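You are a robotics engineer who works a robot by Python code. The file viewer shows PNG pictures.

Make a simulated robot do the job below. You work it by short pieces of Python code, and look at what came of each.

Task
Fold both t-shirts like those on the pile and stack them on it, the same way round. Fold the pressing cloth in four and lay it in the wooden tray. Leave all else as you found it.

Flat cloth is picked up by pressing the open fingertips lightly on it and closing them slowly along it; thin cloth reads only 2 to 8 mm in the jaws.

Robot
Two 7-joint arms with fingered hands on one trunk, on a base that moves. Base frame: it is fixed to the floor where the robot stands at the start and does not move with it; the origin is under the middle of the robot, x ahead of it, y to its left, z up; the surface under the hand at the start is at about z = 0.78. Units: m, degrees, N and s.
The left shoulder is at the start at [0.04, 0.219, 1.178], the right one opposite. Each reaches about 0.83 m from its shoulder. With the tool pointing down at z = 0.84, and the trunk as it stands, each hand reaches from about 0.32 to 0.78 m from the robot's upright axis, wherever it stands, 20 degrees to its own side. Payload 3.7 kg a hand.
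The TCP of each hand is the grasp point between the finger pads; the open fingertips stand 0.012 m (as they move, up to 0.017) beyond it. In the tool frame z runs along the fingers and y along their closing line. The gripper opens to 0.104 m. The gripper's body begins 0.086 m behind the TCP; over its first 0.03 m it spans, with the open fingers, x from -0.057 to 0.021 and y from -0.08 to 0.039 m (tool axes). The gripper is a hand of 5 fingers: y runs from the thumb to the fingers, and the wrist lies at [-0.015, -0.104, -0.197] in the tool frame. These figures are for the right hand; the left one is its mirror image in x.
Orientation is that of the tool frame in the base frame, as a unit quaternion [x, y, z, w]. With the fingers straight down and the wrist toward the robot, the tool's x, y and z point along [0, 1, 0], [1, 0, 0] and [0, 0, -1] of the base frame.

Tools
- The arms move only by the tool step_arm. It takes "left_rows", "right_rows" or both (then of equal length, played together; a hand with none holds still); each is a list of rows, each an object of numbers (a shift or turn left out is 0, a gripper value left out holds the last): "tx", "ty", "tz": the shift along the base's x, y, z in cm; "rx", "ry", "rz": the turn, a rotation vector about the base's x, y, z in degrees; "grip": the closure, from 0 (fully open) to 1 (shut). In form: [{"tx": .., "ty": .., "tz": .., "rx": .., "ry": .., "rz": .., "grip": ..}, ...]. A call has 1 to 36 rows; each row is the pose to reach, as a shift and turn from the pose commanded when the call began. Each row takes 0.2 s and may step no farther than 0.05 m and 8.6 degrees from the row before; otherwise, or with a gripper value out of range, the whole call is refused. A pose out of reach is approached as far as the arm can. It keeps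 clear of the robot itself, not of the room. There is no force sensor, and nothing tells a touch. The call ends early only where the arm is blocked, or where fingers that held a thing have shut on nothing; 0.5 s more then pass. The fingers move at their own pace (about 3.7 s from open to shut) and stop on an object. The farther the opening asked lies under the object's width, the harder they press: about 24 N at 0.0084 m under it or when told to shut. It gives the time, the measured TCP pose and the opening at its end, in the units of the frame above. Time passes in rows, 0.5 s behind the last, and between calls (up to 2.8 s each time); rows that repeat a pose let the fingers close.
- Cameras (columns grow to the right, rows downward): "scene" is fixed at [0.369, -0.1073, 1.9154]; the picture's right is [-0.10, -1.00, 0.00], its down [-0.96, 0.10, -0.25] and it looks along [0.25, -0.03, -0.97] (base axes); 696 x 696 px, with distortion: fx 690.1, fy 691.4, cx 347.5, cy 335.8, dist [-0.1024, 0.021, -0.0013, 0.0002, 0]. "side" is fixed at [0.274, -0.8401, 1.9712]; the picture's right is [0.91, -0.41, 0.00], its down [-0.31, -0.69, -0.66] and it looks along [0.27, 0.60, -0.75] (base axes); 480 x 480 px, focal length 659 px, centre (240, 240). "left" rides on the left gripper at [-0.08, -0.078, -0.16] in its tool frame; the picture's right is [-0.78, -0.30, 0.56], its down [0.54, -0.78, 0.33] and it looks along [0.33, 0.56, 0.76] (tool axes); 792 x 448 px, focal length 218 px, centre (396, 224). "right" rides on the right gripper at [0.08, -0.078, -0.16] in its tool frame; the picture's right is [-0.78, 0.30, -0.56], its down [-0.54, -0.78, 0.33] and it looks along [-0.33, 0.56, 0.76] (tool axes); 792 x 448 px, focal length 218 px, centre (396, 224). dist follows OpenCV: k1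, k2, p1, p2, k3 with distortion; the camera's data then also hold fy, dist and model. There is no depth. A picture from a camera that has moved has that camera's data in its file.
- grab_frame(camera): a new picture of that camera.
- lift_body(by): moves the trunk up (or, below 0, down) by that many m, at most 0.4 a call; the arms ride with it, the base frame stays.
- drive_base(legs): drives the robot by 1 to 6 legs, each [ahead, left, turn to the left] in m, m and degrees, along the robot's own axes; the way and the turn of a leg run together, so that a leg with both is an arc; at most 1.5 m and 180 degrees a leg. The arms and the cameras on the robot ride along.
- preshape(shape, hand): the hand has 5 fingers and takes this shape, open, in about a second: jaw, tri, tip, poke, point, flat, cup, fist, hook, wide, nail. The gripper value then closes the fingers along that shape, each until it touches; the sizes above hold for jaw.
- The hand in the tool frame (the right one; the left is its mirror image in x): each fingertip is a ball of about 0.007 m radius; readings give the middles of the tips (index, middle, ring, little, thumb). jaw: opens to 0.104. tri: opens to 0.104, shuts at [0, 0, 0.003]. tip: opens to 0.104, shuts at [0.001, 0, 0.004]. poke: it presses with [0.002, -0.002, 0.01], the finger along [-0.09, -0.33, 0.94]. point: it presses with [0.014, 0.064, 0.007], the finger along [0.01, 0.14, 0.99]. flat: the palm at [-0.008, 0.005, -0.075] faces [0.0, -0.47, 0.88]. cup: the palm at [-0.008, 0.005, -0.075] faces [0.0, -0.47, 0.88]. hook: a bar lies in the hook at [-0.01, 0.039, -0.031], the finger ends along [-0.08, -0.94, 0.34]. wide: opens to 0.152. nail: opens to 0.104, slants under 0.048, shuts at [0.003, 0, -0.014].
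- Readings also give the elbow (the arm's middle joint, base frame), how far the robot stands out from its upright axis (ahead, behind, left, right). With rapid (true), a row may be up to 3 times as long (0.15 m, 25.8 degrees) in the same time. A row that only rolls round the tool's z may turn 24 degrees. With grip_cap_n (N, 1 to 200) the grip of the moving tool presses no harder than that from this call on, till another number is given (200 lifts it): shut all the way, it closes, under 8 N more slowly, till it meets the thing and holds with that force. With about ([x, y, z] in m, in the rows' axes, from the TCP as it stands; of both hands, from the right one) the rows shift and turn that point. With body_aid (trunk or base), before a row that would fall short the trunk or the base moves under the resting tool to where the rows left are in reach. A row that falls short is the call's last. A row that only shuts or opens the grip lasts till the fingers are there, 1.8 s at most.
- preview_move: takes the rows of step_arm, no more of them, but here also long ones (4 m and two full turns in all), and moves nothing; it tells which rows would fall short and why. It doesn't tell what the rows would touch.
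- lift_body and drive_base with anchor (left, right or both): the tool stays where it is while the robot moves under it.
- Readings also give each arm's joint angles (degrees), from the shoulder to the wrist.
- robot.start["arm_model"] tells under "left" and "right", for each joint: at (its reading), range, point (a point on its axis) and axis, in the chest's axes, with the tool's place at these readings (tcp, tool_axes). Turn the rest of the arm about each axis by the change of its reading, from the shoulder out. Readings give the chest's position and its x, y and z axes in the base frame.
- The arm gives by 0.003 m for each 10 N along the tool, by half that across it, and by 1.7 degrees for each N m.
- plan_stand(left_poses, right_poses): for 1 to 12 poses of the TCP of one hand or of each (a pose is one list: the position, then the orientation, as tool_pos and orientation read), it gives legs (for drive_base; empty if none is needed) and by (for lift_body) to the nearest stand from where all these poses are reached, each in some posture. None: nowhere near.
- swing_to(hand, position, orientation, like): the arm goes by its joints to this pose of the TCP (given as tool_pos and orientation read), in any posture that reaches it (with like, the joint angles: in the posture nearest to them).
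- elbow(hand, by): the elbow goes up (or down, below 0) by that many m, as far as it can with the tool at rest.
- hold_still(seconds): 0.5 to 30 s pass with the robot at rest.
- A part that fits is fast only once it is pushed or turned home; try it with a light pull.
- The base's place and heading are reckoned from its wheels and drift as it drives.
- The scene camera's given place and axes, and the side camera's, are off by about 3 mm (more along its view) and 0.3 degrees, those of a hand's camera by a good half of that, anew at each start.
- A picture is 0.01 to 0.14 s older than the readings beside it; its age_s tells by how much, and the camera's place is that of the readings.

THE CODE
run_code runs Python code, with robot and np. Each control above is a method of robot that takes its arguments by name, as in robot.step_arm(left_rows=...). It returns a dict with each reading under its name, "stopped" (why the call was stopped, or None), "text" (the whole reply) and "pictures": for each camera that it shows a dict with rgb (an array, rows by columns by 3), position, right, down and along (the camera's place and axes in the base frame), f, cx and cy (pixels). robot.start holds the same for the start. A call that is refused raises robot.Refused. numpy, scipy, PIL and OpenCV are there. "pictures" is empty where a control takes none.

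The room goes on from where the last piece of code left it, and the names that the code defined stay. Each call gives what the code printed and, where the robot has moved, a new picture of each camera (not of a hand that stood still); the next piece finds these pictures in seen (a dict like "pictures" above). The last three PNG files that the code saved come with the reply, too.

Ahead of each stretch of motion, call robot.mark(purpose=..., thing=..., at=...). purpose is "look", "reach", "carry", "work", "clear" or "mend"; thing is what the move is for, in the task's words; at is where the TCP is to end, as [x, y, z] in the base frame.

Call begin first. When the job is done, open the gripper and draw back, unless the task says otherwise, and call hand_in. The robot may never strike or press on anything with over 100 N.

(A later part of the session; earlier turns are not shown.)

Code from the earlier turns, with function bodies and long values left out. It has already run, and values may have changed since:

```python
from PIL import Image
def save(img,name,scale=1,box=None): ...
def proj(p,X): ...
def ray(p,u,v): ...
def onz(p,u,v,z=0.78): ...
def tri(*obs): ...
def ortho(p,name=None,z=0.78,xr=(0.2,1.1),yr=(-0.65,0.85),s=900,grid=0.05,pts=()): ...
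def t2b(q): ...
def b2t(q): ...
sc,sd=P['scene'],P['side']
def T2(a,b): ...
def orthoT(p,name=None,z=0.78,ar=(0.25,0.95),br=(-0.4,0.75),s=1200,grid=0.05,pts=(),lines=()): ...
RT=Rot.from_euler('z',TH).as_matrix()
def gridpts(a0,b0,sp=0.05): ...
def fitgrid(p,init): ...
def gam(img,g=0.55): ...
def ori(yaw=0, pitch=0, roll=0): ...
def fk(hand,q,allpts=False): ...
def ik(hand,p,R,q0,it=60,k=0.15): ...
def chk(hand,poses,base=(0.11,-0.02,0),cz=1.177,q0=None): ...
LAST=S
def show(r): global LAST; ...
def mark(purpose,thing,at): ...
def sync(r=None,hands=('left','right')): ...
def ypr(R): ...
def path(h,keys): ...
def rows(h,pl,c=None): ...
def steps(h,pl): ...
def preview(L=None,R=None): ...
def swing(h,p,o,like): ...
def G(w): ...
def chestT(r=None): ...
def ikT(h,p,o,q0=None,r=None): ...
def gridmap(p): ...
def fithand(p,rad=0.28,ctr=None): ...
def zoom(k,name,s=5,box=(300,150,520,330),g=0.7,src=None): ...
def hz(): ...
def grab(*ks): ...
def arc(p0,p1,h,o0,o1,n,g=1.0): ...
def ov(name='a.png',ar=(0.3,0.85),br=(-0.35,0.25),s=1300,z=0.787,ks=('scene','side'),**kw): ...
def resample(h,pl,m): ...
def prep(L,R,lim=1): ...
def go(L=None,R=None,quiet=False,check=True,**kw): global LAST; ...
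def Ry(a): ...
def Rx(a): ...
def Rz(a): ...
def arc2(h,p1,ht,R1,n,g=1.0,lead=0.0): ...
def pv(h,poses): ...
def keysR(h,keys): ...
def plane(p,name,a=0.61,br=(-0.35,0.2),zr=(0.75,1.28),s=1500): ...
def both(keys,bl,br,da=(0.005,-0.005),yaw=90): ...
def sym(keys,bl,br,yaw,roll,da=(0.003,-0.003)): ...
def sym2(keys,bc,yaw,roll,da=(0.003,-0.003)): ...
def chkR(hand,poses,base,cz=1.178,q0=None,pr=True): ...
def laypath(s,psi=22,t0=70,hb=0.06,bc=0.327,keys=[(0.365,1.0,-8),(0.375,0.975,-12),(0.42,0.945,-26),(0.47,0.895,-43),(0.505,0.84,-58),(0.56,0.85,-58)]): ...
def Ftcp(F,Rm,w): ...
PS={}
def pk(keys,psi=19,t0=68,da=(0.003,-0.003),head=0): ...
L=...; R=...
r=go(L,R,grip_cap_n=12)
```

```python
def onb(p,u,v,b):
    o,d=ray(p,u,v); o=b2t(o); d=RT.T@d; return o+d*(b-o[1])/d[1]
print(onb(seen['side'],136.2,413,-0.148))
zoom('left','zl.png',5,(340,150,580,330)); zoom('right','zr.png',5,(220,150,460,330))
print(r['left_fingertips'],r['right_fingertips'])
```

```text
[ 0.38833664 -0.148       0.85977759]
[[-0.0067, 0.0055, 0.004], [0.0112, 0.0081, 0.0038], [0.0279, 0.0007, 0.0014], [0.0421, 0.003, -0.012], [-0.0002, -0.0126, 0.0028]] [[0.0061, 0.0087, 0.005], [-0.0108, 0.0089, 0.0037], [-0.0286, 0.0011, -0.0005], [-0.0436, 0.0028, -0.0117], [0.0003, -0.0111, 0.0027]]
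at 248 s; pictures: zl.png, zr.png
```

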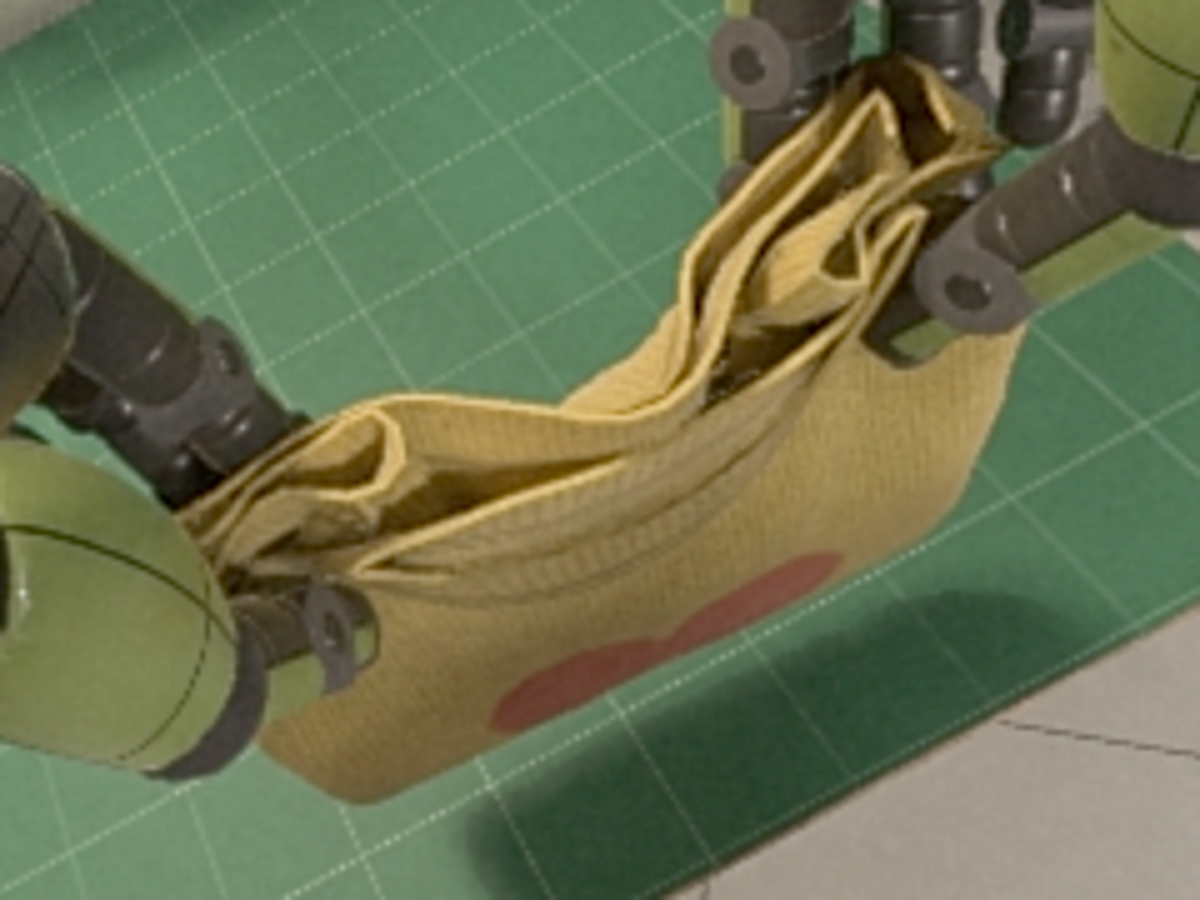

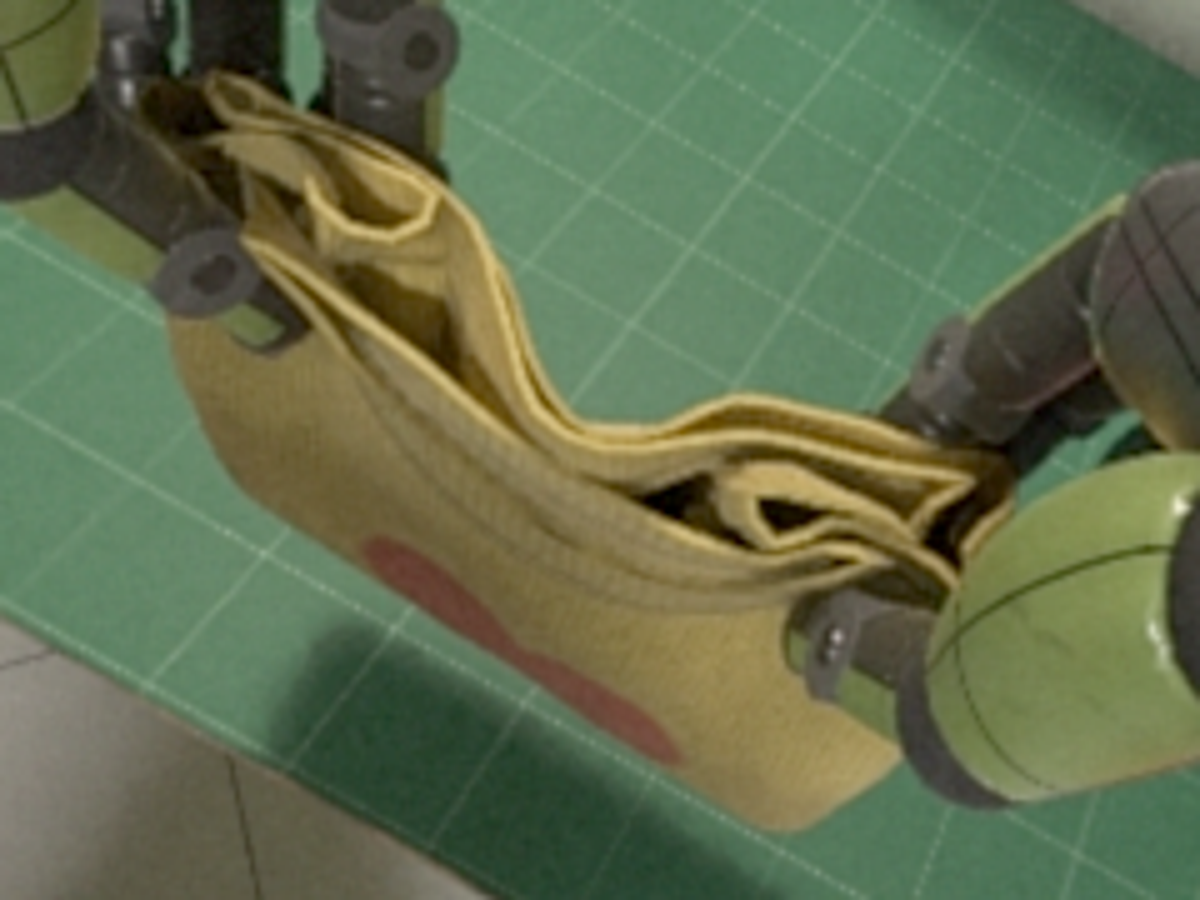

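```python
keys=[(0.365,1.0,-12),(0.37,0.965,-15),(0.42,0.94,-28),(0.465,0.89,-43),(0.50,0.84,-58),(0.55,0.85,-58)]
for base in [(0.115,0.10,13),(0.115,0.07,18),(0.12,0.04,20)]:
    print(base)
    for h,s in (('left',1),('right',-1)):
        o=chkR(h,laypath(s,19,68,0.056,keys=keys),base,pr=True)
```

```text
(0.115, 0.1, 13)
left [0.365 0.383 1.   ] [ 27.  81. -19. 139.  90. -71.  41.] err 0.000 0 elbow [0.07 0.64 1.14]
left [0.37  0.383 0.965] [ 32.  79. -31. 136.  85. -69.  40.] err 0.000 0 elbow [0.08 0.64 1.13]
left [0.42  0.383 0.94 ] [ 59.  64. -59. 118.  89. -80.  40.] err 0.000 0 elbow [0.17 0.63 1.11]
left [0.465 0.383 0.89 ] [ 70.  50. -78.  93.  96. -83.  33.] err 0.000 0 elbow [0.25 0.59 1.11]
left [0.5   0.383 0.84 ] [ 71.  33. -86.  62. 102. -91.  23.] err 0.000 0 elbow [0.32 0.53 1.09]
left [0.55  0.383 0.85 ] [ 73.  21. -84.  39. 100. -96.  13.] err 0.000 0 elbow [0.37 0.48 1.09]
right [0.365 0.271 1.   ] [100.   3. -93. 127.  66. -88. 140.] err 0.000 0 elbow [ 0.5  -0.03  1.24]
right [0.37  0.271 0.965] [ 91.   5. -94. 126.  60. -89. 137.] err 0.000 0 elbow [ 0.51 -0.04  1.18]
right [0.42  0.271 0.94 ] [ 83.  14. -90. 115.  67. -79. 118.] err 0.000 0 elbow [ 0.52 -0.09  1.14]
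right [0.465 0.271 0.89 ] [ 73.  17. -86.  96.  78. -73.  97.] err 0.000 0 elbow [ 0.51 -0.11  1.09]
right [0.5   0.271 0.84 ] [ 65.  12. -80.  71.  91. -75.  75.] err 0.000 0 elbow [ 0.49 -0.09  1.05]
right [0.55  0.271 0.85 ] [ 67.   8. -77.  57.  93. -79.  65.] err 0.000 0 elbow [ 0.49 -0.06  1.06]
(0.115, 0.07, 18)
left [0.365 0.383 1.   ] [ 40.  75. -30. 132.  91. -74.  33.] err 0.000 0 elbow [0.06 0.6  1.12]
left [0.37  0.383 0.965] [ 44.  74. -42. 129.  88. -71.  32.] err 0.000 0 elbow [0.07 0.6  1.12]
left [0.42  0.383 0.94 ] [ 66.  60. -65. 110.  91. -80.  32.] err 0.000 0 elbow [0.15 0.59 1.11]
left [0.465 0.383 0.89 ] [ 73.  44. -81.  85.  98. -84.  26.] err 0.000 0 elbow [0.24 0.56 1.11]
left [0.5   0.383 0.84 ] [ 72.  24. -86.  49. 101. -94.  14.] err 0.000 0 elbow [0.32 0.49 1.09]
left [0.55  0.383 0.85 ] [  75.    3.  -74.    8.   87. -100.   -5.] err 0.002 0 elbow [0.38 0.38 1.1 ]
right [0.365 0.271 1.   ] [101.   2. -93. 124.  67. -89. 142.] err 0.000 0 elbow [ 0.51 -0.02  1.24]
right [0.37  0.271 0.965] [ 91.   4. -94. 123.  60. -90. 139.] err 0.000 0 elbow [ 0.52 -0.03  1.19]
right [0.42  0.271 0.94 ] [ 83.  14. -89. 113.  66. -80. 121.] err 0.000 0 elbow [ 0.53 -0.09  1.14]
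right [0.465 0.271 0.89 ] [ 72.  18. -85.  96.  77. -73. 100.] err 0.000 0 elbow [ 0.52 -0.11  1.09]
right [0.5   0.271 0.84 ] [ 64.  14. -79.  72.  90. -74.  78.] err 0.000 0 elbow [ 0.51 -0.09  1.05]
right [0.55  0.271 0.85 ] [ 67.  10. -76.  58.  92. -78.  69.] err 0.000 0 elbow [ 0.51 -0.07  1.06]
(0.12, 0.04, 20)
left [0.365 0.383 1.   ] [ 40.  75. -30. 127.  94. -75.  26.] err 0.000 0 elbow [0.04 0.57 1.12]
left [0.37  0.383 0.965] [ 44.  74. -41. 124.  91. -72.  25.] err 0.000 0 elbow [0.05 0.57 1.12]
left [0.42  0.383 0.94 ] [ 66.  60. -66. 106.  93. -81.  26.] err 0.000 0 elbow [0.14 0.57 1.12]
left [0.465 0.383 0.89 ] [ 74.  44. -82.  80.  98. -86.  21.] err 0.000 0 elbow [0.23 0.53 1.12]
left [0.5   0.383 0.84 ] [ 73.  22. -86.  42. 100. -96.   8.] err 0.000 0 elbow [0.32 0.45 1.09]
left [0.55  0.383 0.85 ] [  75.    9.  -79.   18.   91. -100.   -2.] err 0.014 1 elbow [0.36 0.39 1.1 ]
right [0.365 0.271 1.   ] [101.  -1. -93. 119.  67. -89. 142.] err 0.000 0 elbow [ 0.51 -0.02  1.24]
right [0.37  0.271 0.965] [ 91.   1. -94. 118.  61. -90. 140.] err 0.000 0 elbow [ 0.52 -0.03  1.19]
right [0.42  0.271 0.94 ] [ 83.  11. -89. 109.  66. -80. 123.] err 0.000 0 elbow [ 0.54 -0.08  1.14]
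right [0.465 0.271 0.89 ] [ 72.  15. -85.  93.  76. -73. 102.] err 0.000 0 elbow [ 0.53 -0.11  1.09]
right [0.5   0.271 0.84 ] [ 64.  11. -78.  69.  89. -74.  80.] err 0.000 0 elbow [ 0.51 -0.09  1.05]
right [0.55  0.271 0.85 ] [ 67.   8. -75.  55.  91. -78.  70.] err 0.000 0 elbow [ 0.51 -0.07  1.06]
at 248 s; pictures: none, as the robot has not moved
```

```python
def baseT(r=None):
    r=r or LAST; x,y,h=r['robot x, y, heading']; p=b2t([x,y,0]); return np.array([p[0],p[1],h+17.7])
def leg_to(a,b,h):
    c=baseT(); d=(Rz(-c[2])@np.array([a-c[0],b-c[1],0])); th=h-c[2]
    v=Rz(-th/2)@d/np.sinc(np.radians(th/2)/np.pi)
    return [float(round(v[0],4)),float(round(v[1],4)),float(round(th,2))]
keys=[(0.365,1.0,-10),(0.37,0.965,-15),(0.42,0.94,-28),(0.465,0.895,-42),(0.50,0.846,-52),(0.555,0.855,-50)]
for h,s in (('left',1),('right',-1)): o=chkR(h,laypath(s,19,68,0.056,keys=keys),(0.13,0.055,17),pr=True)
print(baseT(),leg_to(0.13,0.055,17))
mark('carry','yellow t-shirt, folded, to the pile',(0.50,0.383,0.846))
r=robot.drive_base(legs=[leg_to(0.13,0.055,17)]); show(r); sync(r); print(baseT())
grab('left','right','scene','side')
print(fithand(seen['left']),fithand(seen['right']))
```

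```text
left [0.365 0.383 1.   ] [ 13.  86.  -7. 134.  96. -65.  27.] err 0.000 0 elbow [0.03 0.59 1.16]
left [0.37  0.383 0.965] [ 26.  79. -24. 130.  91. -70.  28.] err 0.000 0 elbow [0.06 0.59 1.12]
left [0.42  0.383 0.94 ] [ 59.  64. -58. 113.  91. -81.  30.] err 0.000 0 elbow [0.15 0.58 1.11]
left [0.465 0.383 0.895] [ 72.  50. -79.  89.  97. -84.  26.] err 0.000 0 elbow [0.23 0.56 1.11]
left [0.5   0.383 0.846] [ 72.  35. -85.  64. 100. -89.  18.] err 0.000 0 elbow [0.3  0.51 1.1 ]
left [0.555 0.383 0.855] [ 74.  24. -82.  45.  98. -91.  10.] err 0.000 0 elbow [0.34 0.47 1.1 ]
right [0.365 0.271 1.   ] [102.  -4. -93. 121.  67. -90. 144.] err 0.000 0 elbow [ 0.51 -0.01  1.24]
right [0.37  0.271 0.965] [ 92.  -1. -94. 120.  61. -90. 140.] err 0.000 0 elbow [ 0.53 -0.03  1.19]
right [0.42  0.271 0.94 ] [ 83.  10. -90. 111.  66. -80. 123.] err 0.000 0 elbow [ 0.54 -0.08  1.14]
right [0.465 0.271 0.895] [ 73.  14. -86.  95.  76. -73. 103.] err 0.000 0 elbow [ 0.53 -0.11  1.09]
right [0.5   0.271 0.846] [ 66.  12. -81.  77.  83. -72.  85.] err 0.000 0 elbow [ 0.52 -0.1   1.05]
right [0.555 0.271 0.855] [ 68.   9. -79.  66.  85. -74.  76.] err 0.000 0 elbow [ 0.52 -0.09  1.07]
[-0.06740381 -0.01804732 -0.3       ] [0.2067, 0.0438, 17.3]
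t 250.4 stopped None
left [0.5604 0.198  1.0005] ypr [ 10.6   1.1 -17.5] w 0.0011 q [53.5, 22.2, -47.8, 121.0, 38.1, -96.8, 65.6] el [0.31 0.45 1.01]
right [0.5886 0.0898 0.9991] ypr [24.5  1.  17.6] w 0.0031 q [80.2, 53.0, -78.0, 126.8, 57.7, -67.6, 75.7] el [ 0.5  -0.31  1.15]
[ 0.13057148  0.05594647 17.2       ]
(array([ 2.200e-03, -2.000e-04, -2.300e-03,  7.798e-01,  5.100e-03,
        4.800e-03]), -4.14) (array([-0.0047, -0.0038,  0.002 ,  0.7813, -0.0025,  0.0033]), -3.88)
at 251 s; pictures: scene, right, left, side
```

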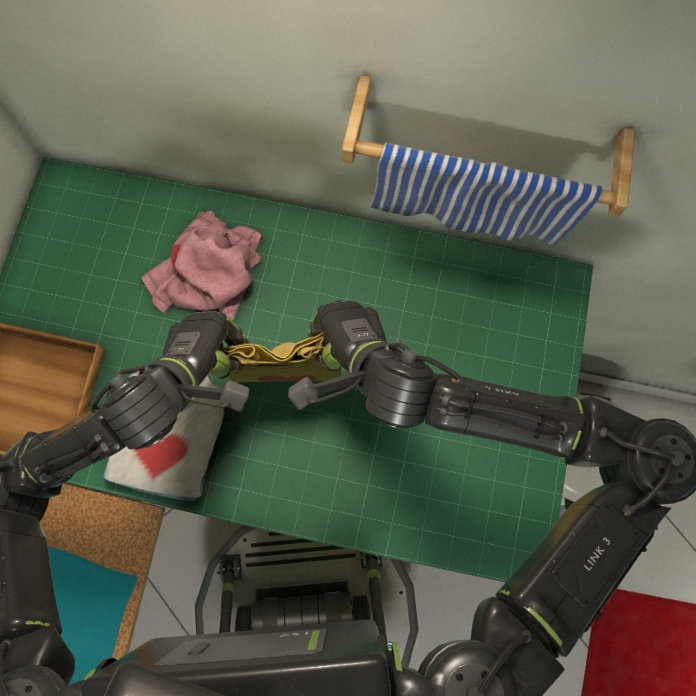

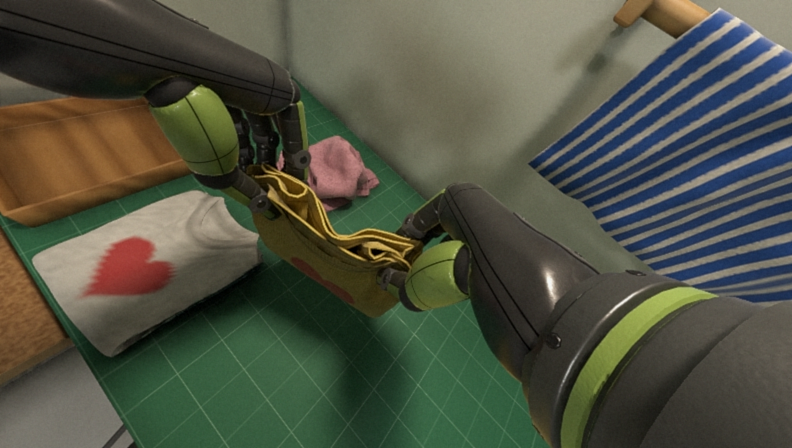

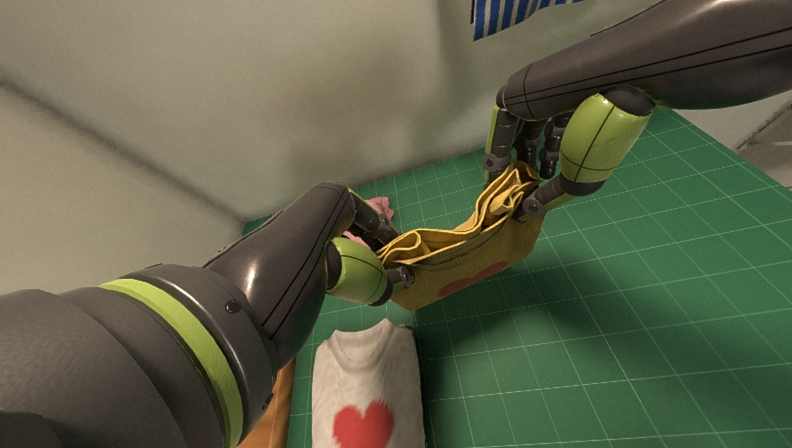

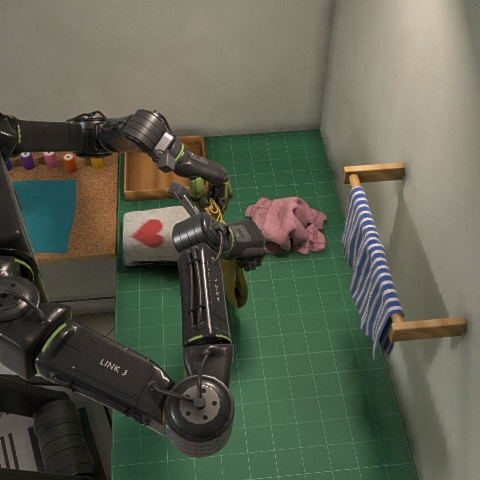

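```python
ov('o.png',(0.3,0.62),(0.17,0.49),1700,0.815,ks=('scene','right','side'))
```

```text
at 251 s; pictures: o.png
```

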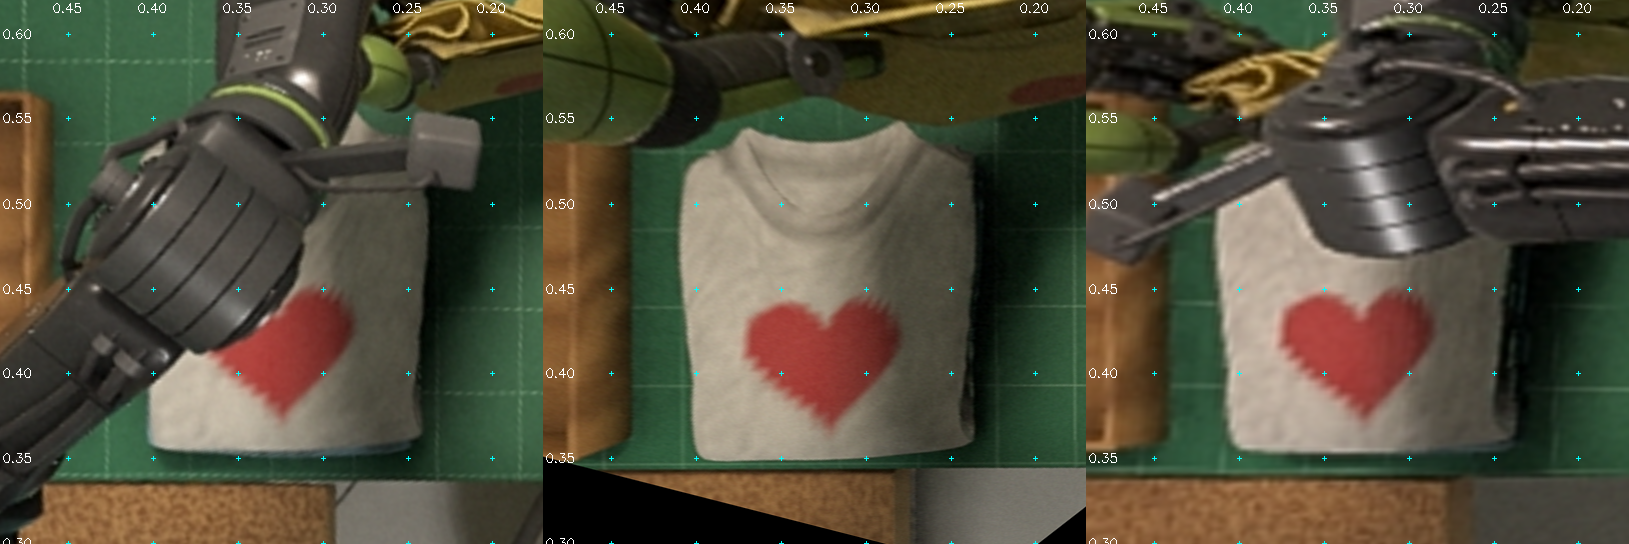

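```python
L,R=pk([(6,0.47,0.255,1.0,-5,0.056,None,8),(14,0.369,0.322,0.985,-13,0.056,None,1)])
r=go(L,R,grip_cap_n=12)
grab('left','right','scene','side')
zoom('side','z.png',5,(80,120,280,320))
L,R=pk([(3,0.372,0.322,0.962,-16,0.056),(8,0.42,0.322,0.935,-28,0.056),(13,0.468,0.322,0.89,-42,0.056),(18,0.503,0.322,0.846,-52,0.056),(24,0.56,0.322,0.855,-50,0.056)],head=1)
print(robot.preview_move(left_rows=rows('left',L),right_rows=rows('right',R))['text'][:500])
```

```text
t 255.4 stopped None
left [0.3706 0.3775 0.9848] ypr [ -6.1 -11.6 -19.1] w 0.0011 q [17.8, 72.0, -7.8, 133.3, 88.4, -79.0, 31.5] el [0.06 0.58 1.09]
right [0.3668 0.266  0.9854] ypr [  8.2 -11.7  19.1] w 0.0029 q [89.5, -1.1, -88.5, 122.7, 60.1, -97.3, 138.6] el [ 0.53 -0.02  1.18]
left dev mm [-0.5 -0.5 -0.2]
right dev mm [-0.2 -0.   0.4]
every row is in reach
left fingertips at the last pose, as now bent (base frame): [[0.649, 0.181, 0.849], [0.654, 0.197, 0.843], [0.653, 0.216, 0.846], [0.667, 0.229, 0.849], [0.641, 0.192, 0.862]]
right fingertips at the last pose, as now bent (base frame): [[0.617, 0.091, 0.849], [0.611, 0.075, 0.844], [0.602, 0.059, 0.846], [0.604, 0.04, 0.848], [0.603, 0.086, 0.862]]
at 256 s; pictures: scene, right, left, side, z.png
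```

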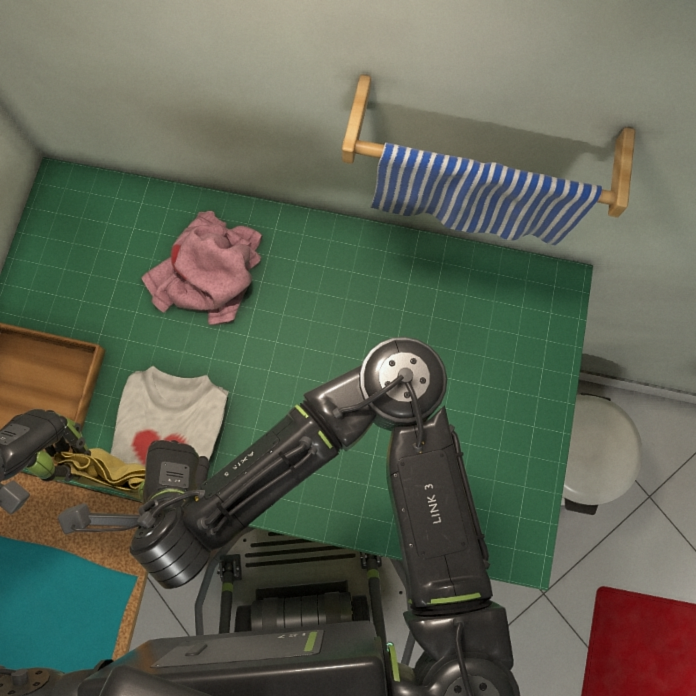

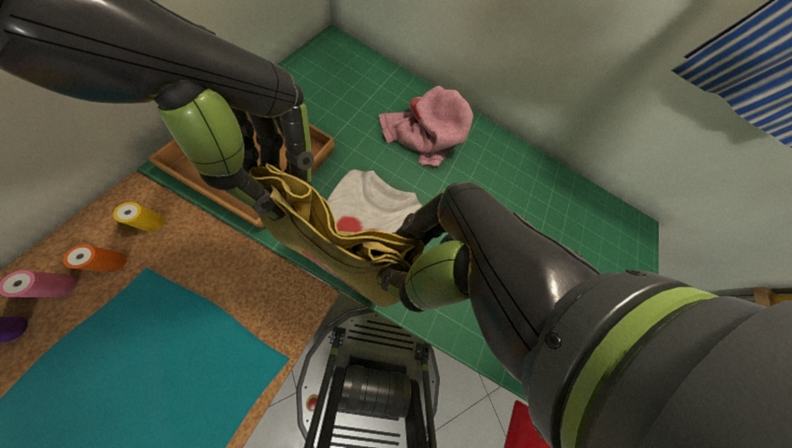

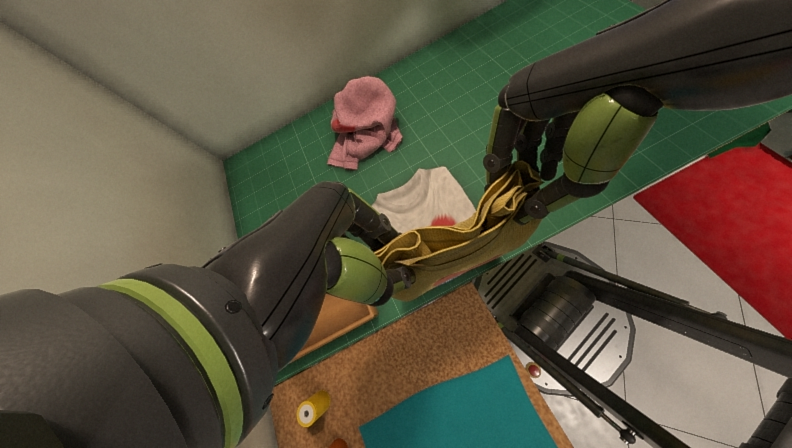

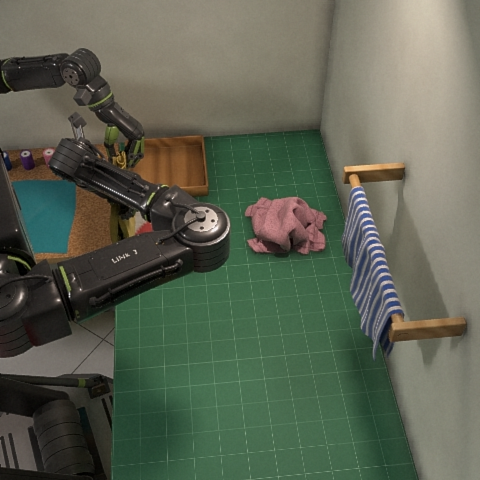

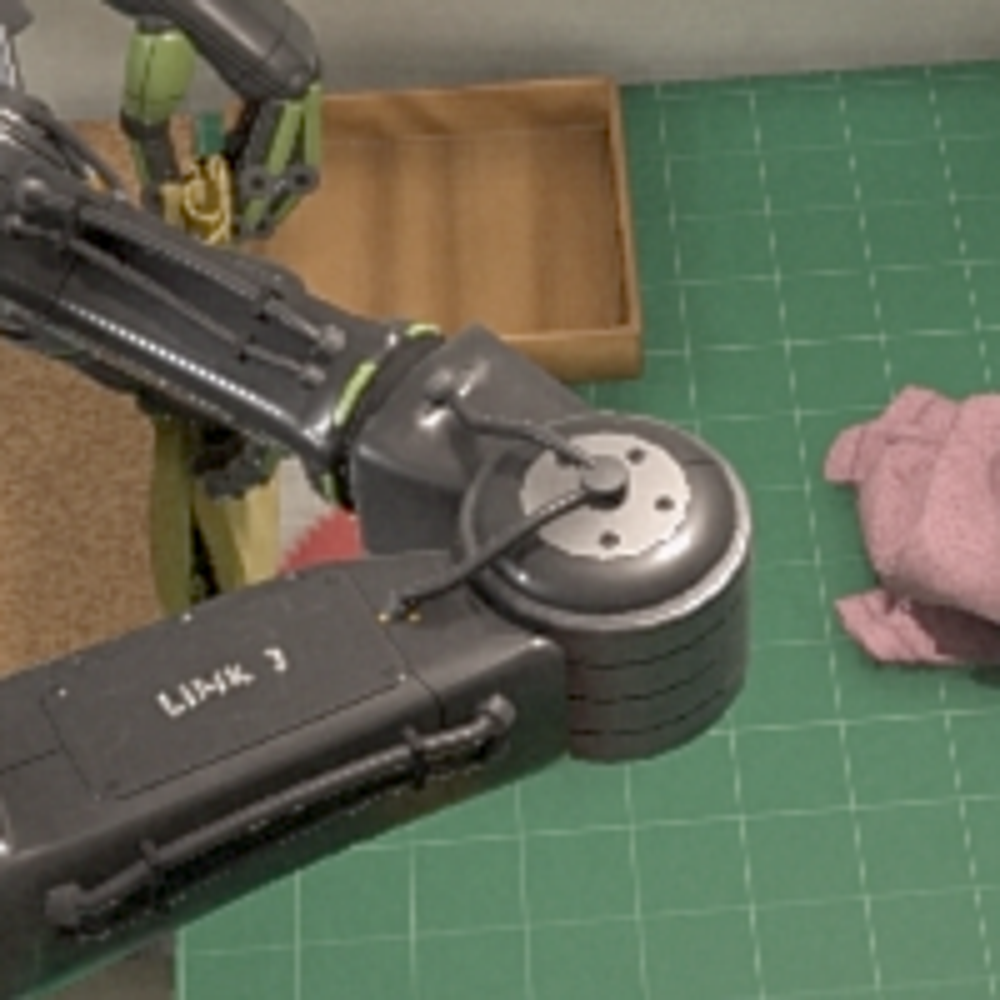

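```python
L,R=pk([(3,0.372,0.322,0.960,-16,0.056),(8,0.418,0.322,0.935,-28,0.056),(13,0.466,0.322,0.892,-42,0.056),(19,0.501,0.322,0.848,-52,0.056)],head=1)
r=go(L,R,grip_cap_n=12)
grab('left','right','scene','side')
ov('o.png',(0.3,0.62),(0.17,0.49),1700,0.835,ks=('scene','left','right'))
zoom('side','z.png',5,(80,120,280,320))
```

```text
t 260.9 stopped None
left [0.5028 0.3771 0.8485] ypr [ -9.9 -50.2 -26.1] w 0.0001 q [55.0, 29.7, -50.1, 66.4, 75.1, -104.9, 19.2] el [0.29 0.48 1.03]
right [0.4982 0.2654 0.8486] ypr [ 11.8 -50.   25.9] w 0.0029 q [68.1, 13.3, -84.4, 79.9, 85.4, -70.5, 86.3] el [ 0.53 -0.11  1.07]
left dev mm [-0.2 -0.9  0.5]
right dev mm [-0.8 -0.6  0.6]
at 261 s; pictures: scene, right, left, side, o.png, z.png
```

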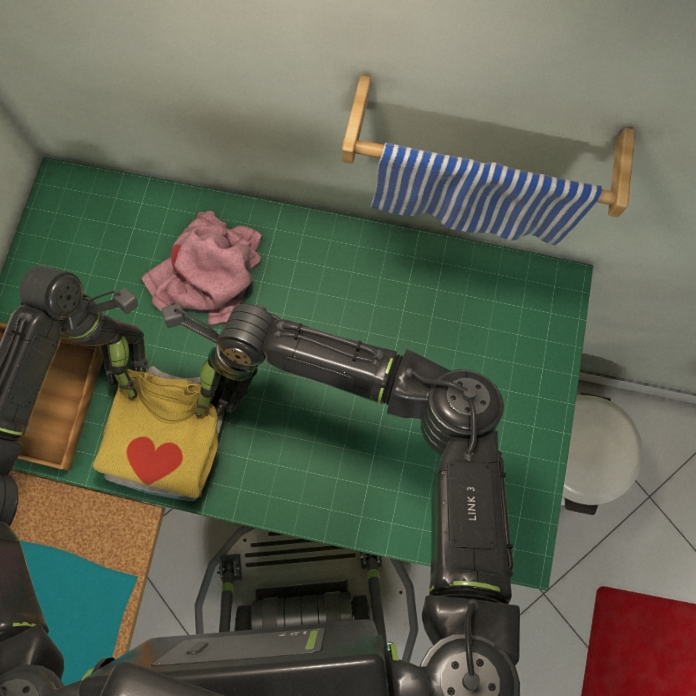

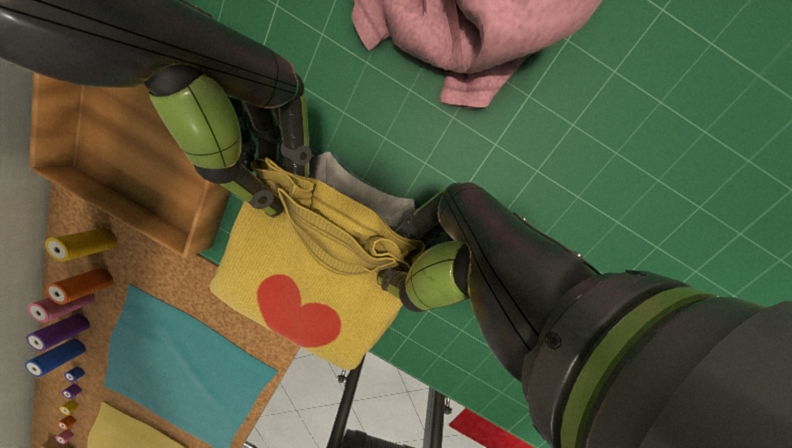

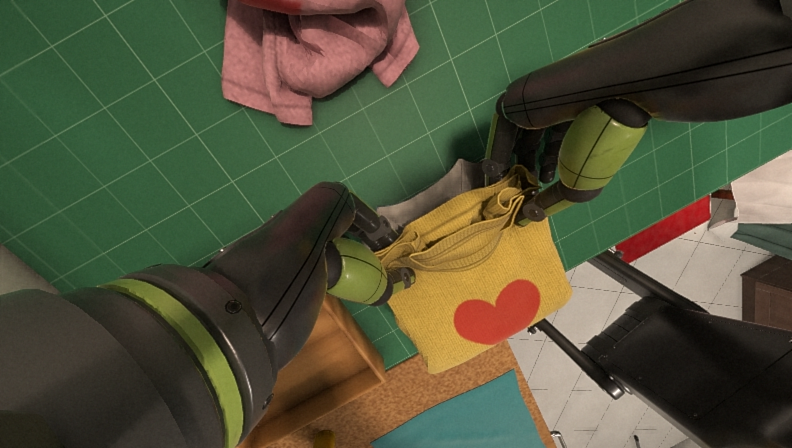

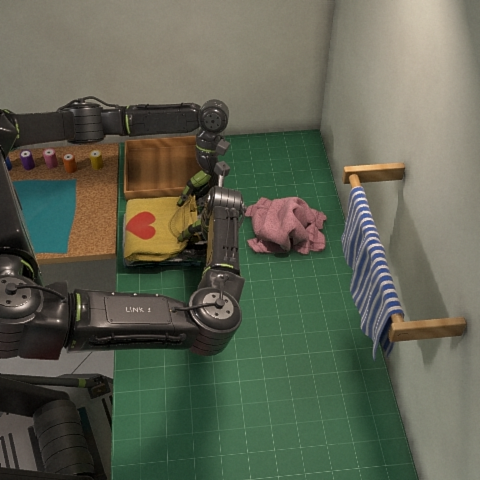

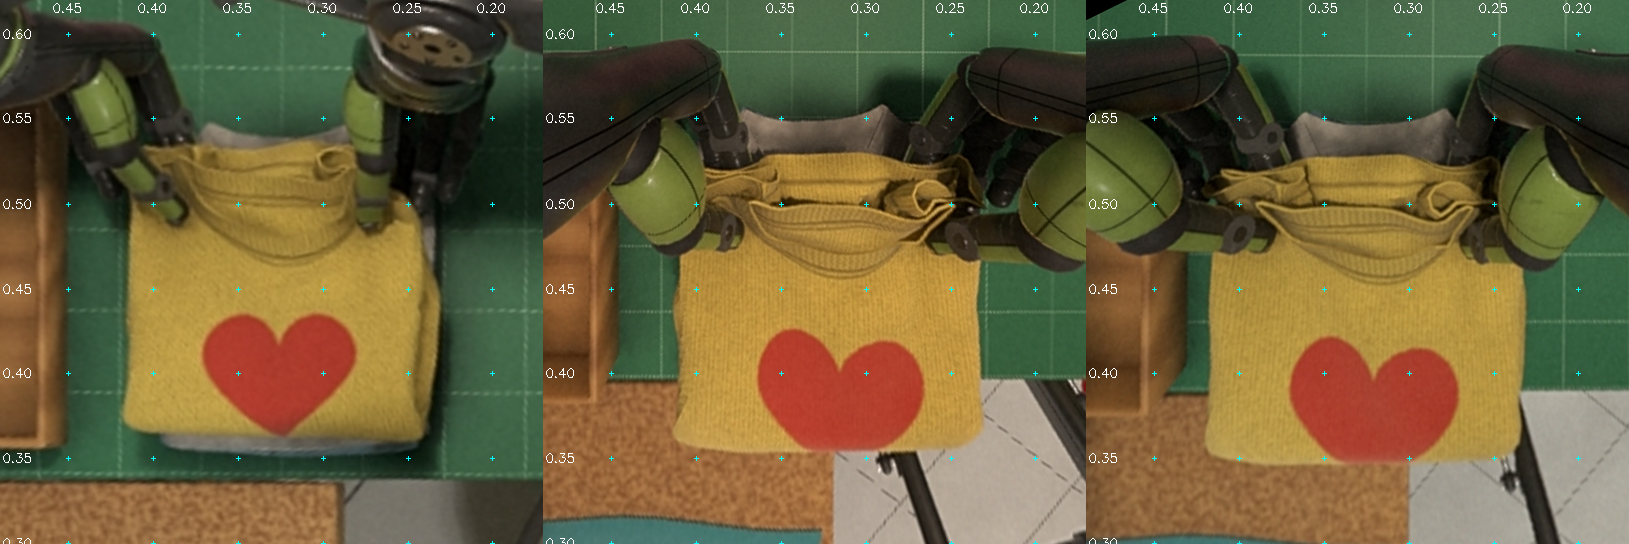

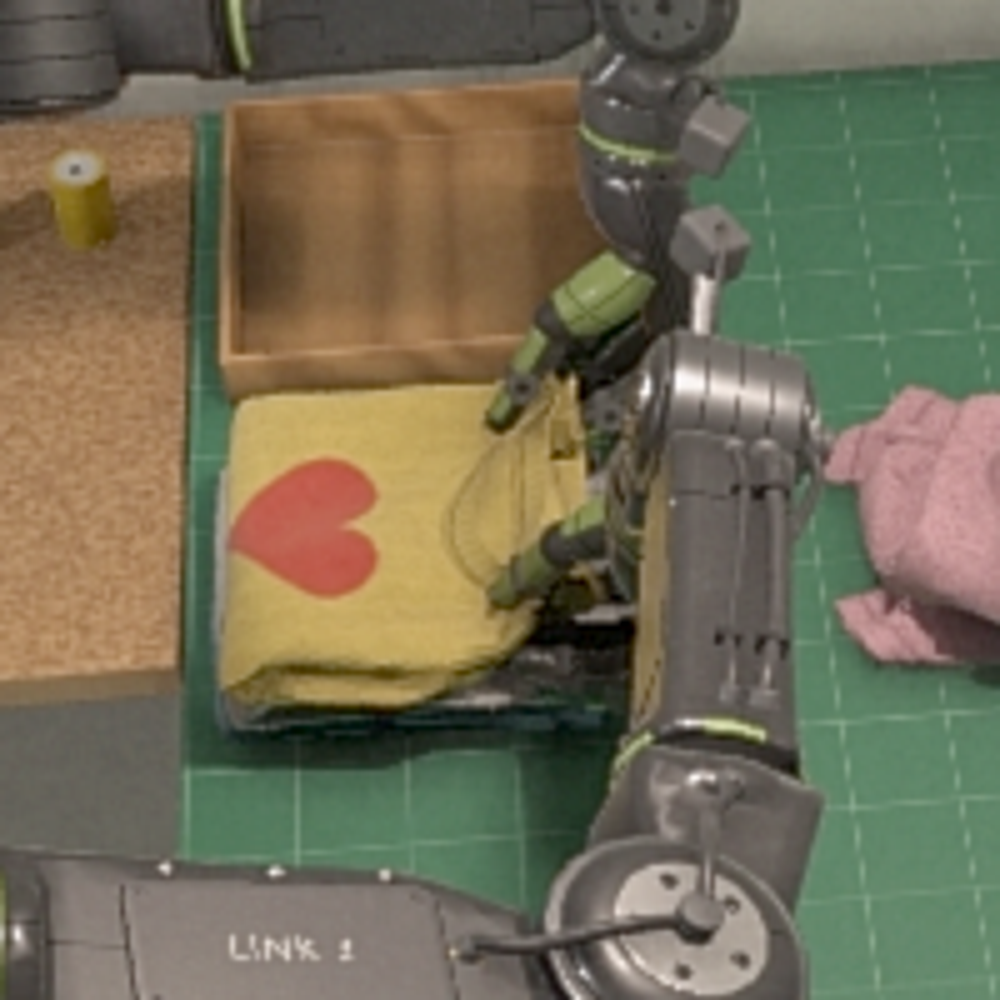

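```python
mark('clear','yellow t-shirt on the pile',(0.575,0.385,0.89))
L,R=pk([(4,0.498,0.322,0.853,-52,0.056,G(0.021)),(8,0.525,0.322,0.852,-52,0.058,G(0.022)),(12,0.56,0.322,0.853,-50,0.060,G(0.022)),(15,0.572,0.322,0.89,-40,0.062,G(0.024))],head=1)
r=go(L,R,grip_cap_n=12)
grab('left','right','scene','side')
ov('o.png',(0.3,0.62),(0.17,0.49),1700,0.835,ks=('scene','left','right'))
zoom('side','z.png',5,(80,120,280,320))
```

```text
t 265.3 stopped None
left [0.574  0.3844 0.8904] ypr [ -8.2 -38.6 -23.4] w 0.0248 q [62.6, 25.6, -47.8, 59.1, 72.1, -99.9, 13.2] el [0.32 0.47 1.06]
right [0.5703 0.2595 0.89  ] ypr [ 10.1 -38.6  23.5] w 0.0231 q [75.5, 14.9, -84.1, 78.1, 81.6, -71.5, 83.2] el [ 0.54 -0.11  1.1 ]
left dev mm [0.1 0.4 0.4]
right dev mm [ 0.2 -0.5 -0. ]
at 265 s; pictures: scene, right, left, side, o.png, z.png
```

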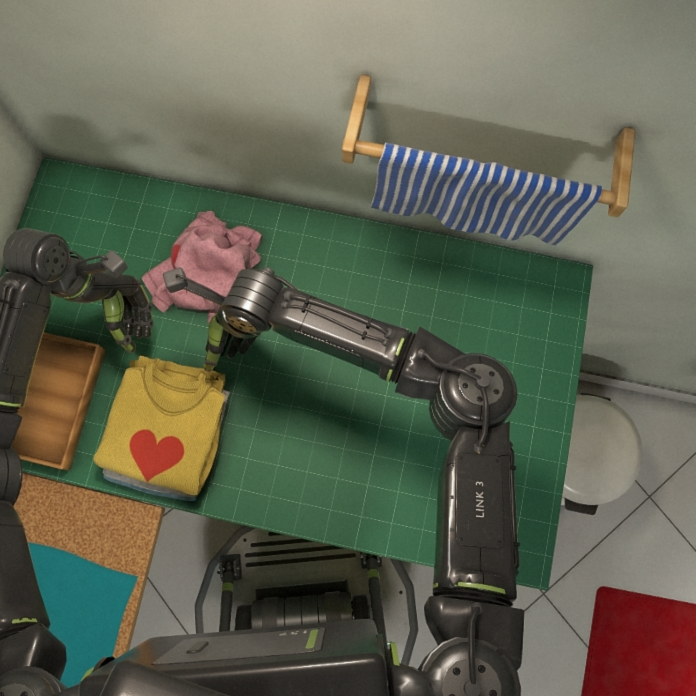

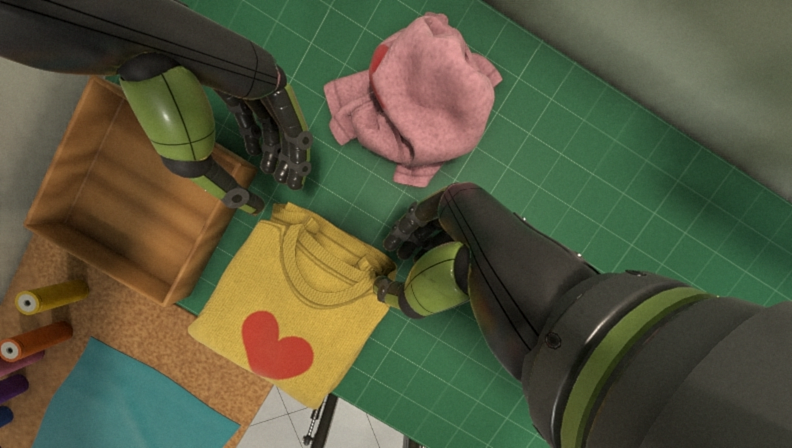

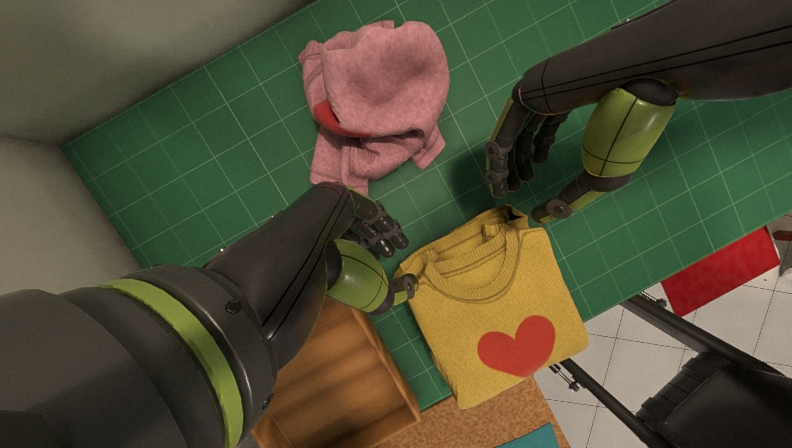

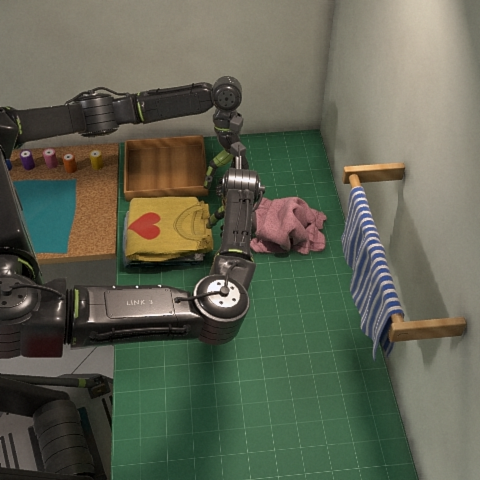

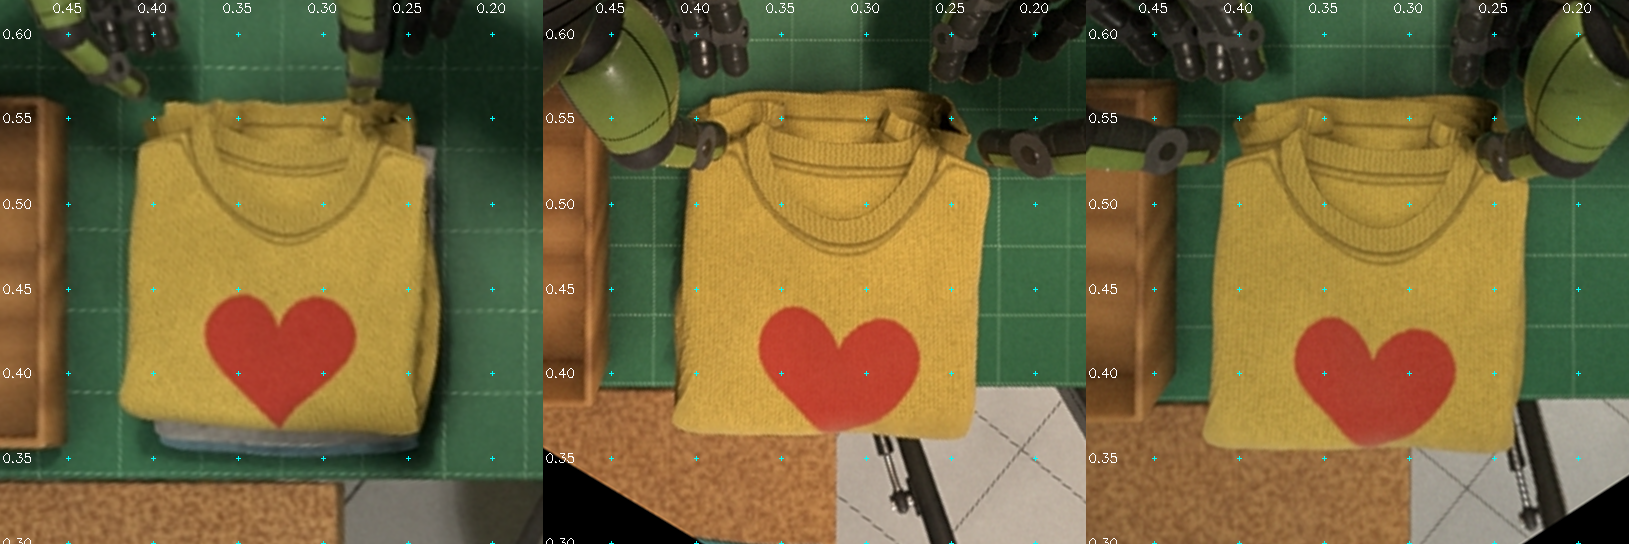

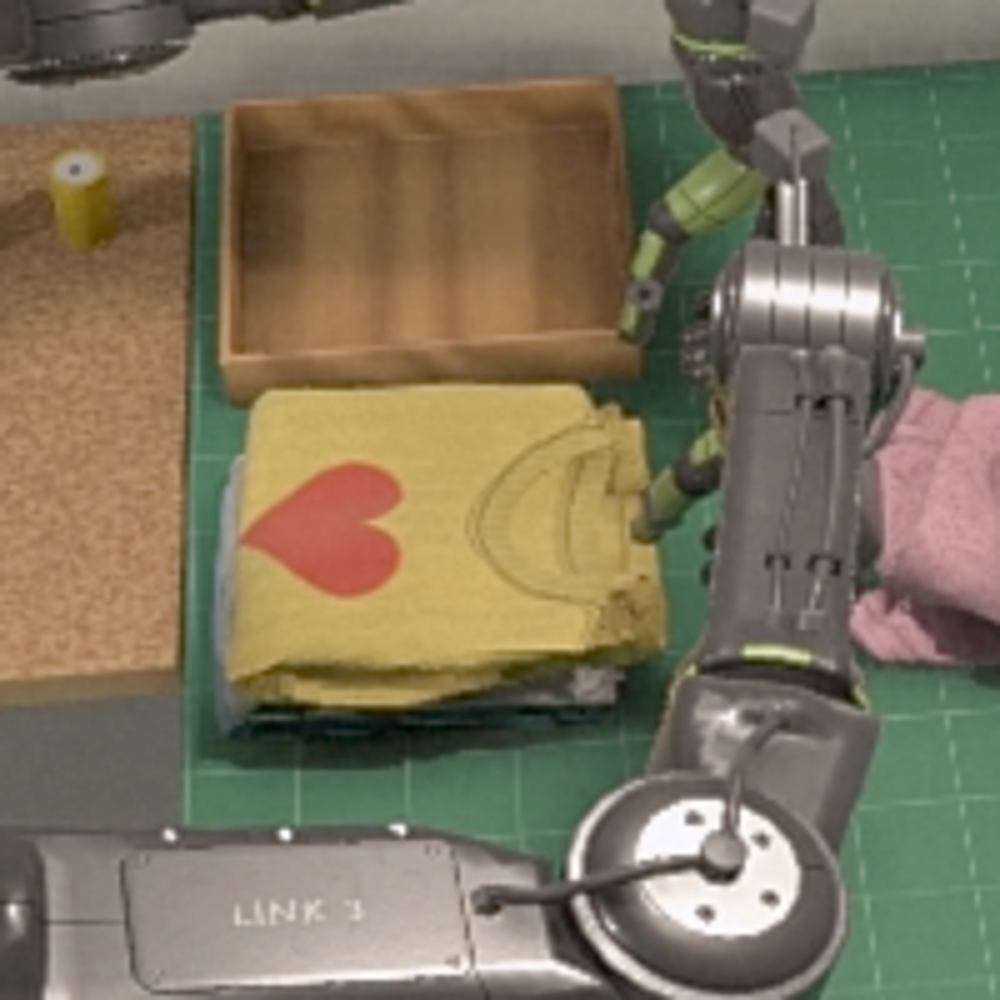

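```python
PK={k:dict(seen[k]) for k in seen}
zoom('left','zl.png',6,(285,5,470,205),0.8); zoom('right','zr.png',6,(315,0,515,200),0.8)
a=Image.fromarray(gam(sc['rgb'],.8)).crop((130,195,280,335)).resize((900,840),Image.BICUBIC)
b=Image.fromarray(gam(sd['rgb'],.8)).crop((235,185,340,265)).resize((945,720),Image.BICUBIC)
im=Image.new('RGB',(1845,840)); im.paste(a,(0,0)); im.paste(b,(900,0)); im.save('z.png')
```

```text
at 265 s; pictures: zl.png, zr.png, z.png
```

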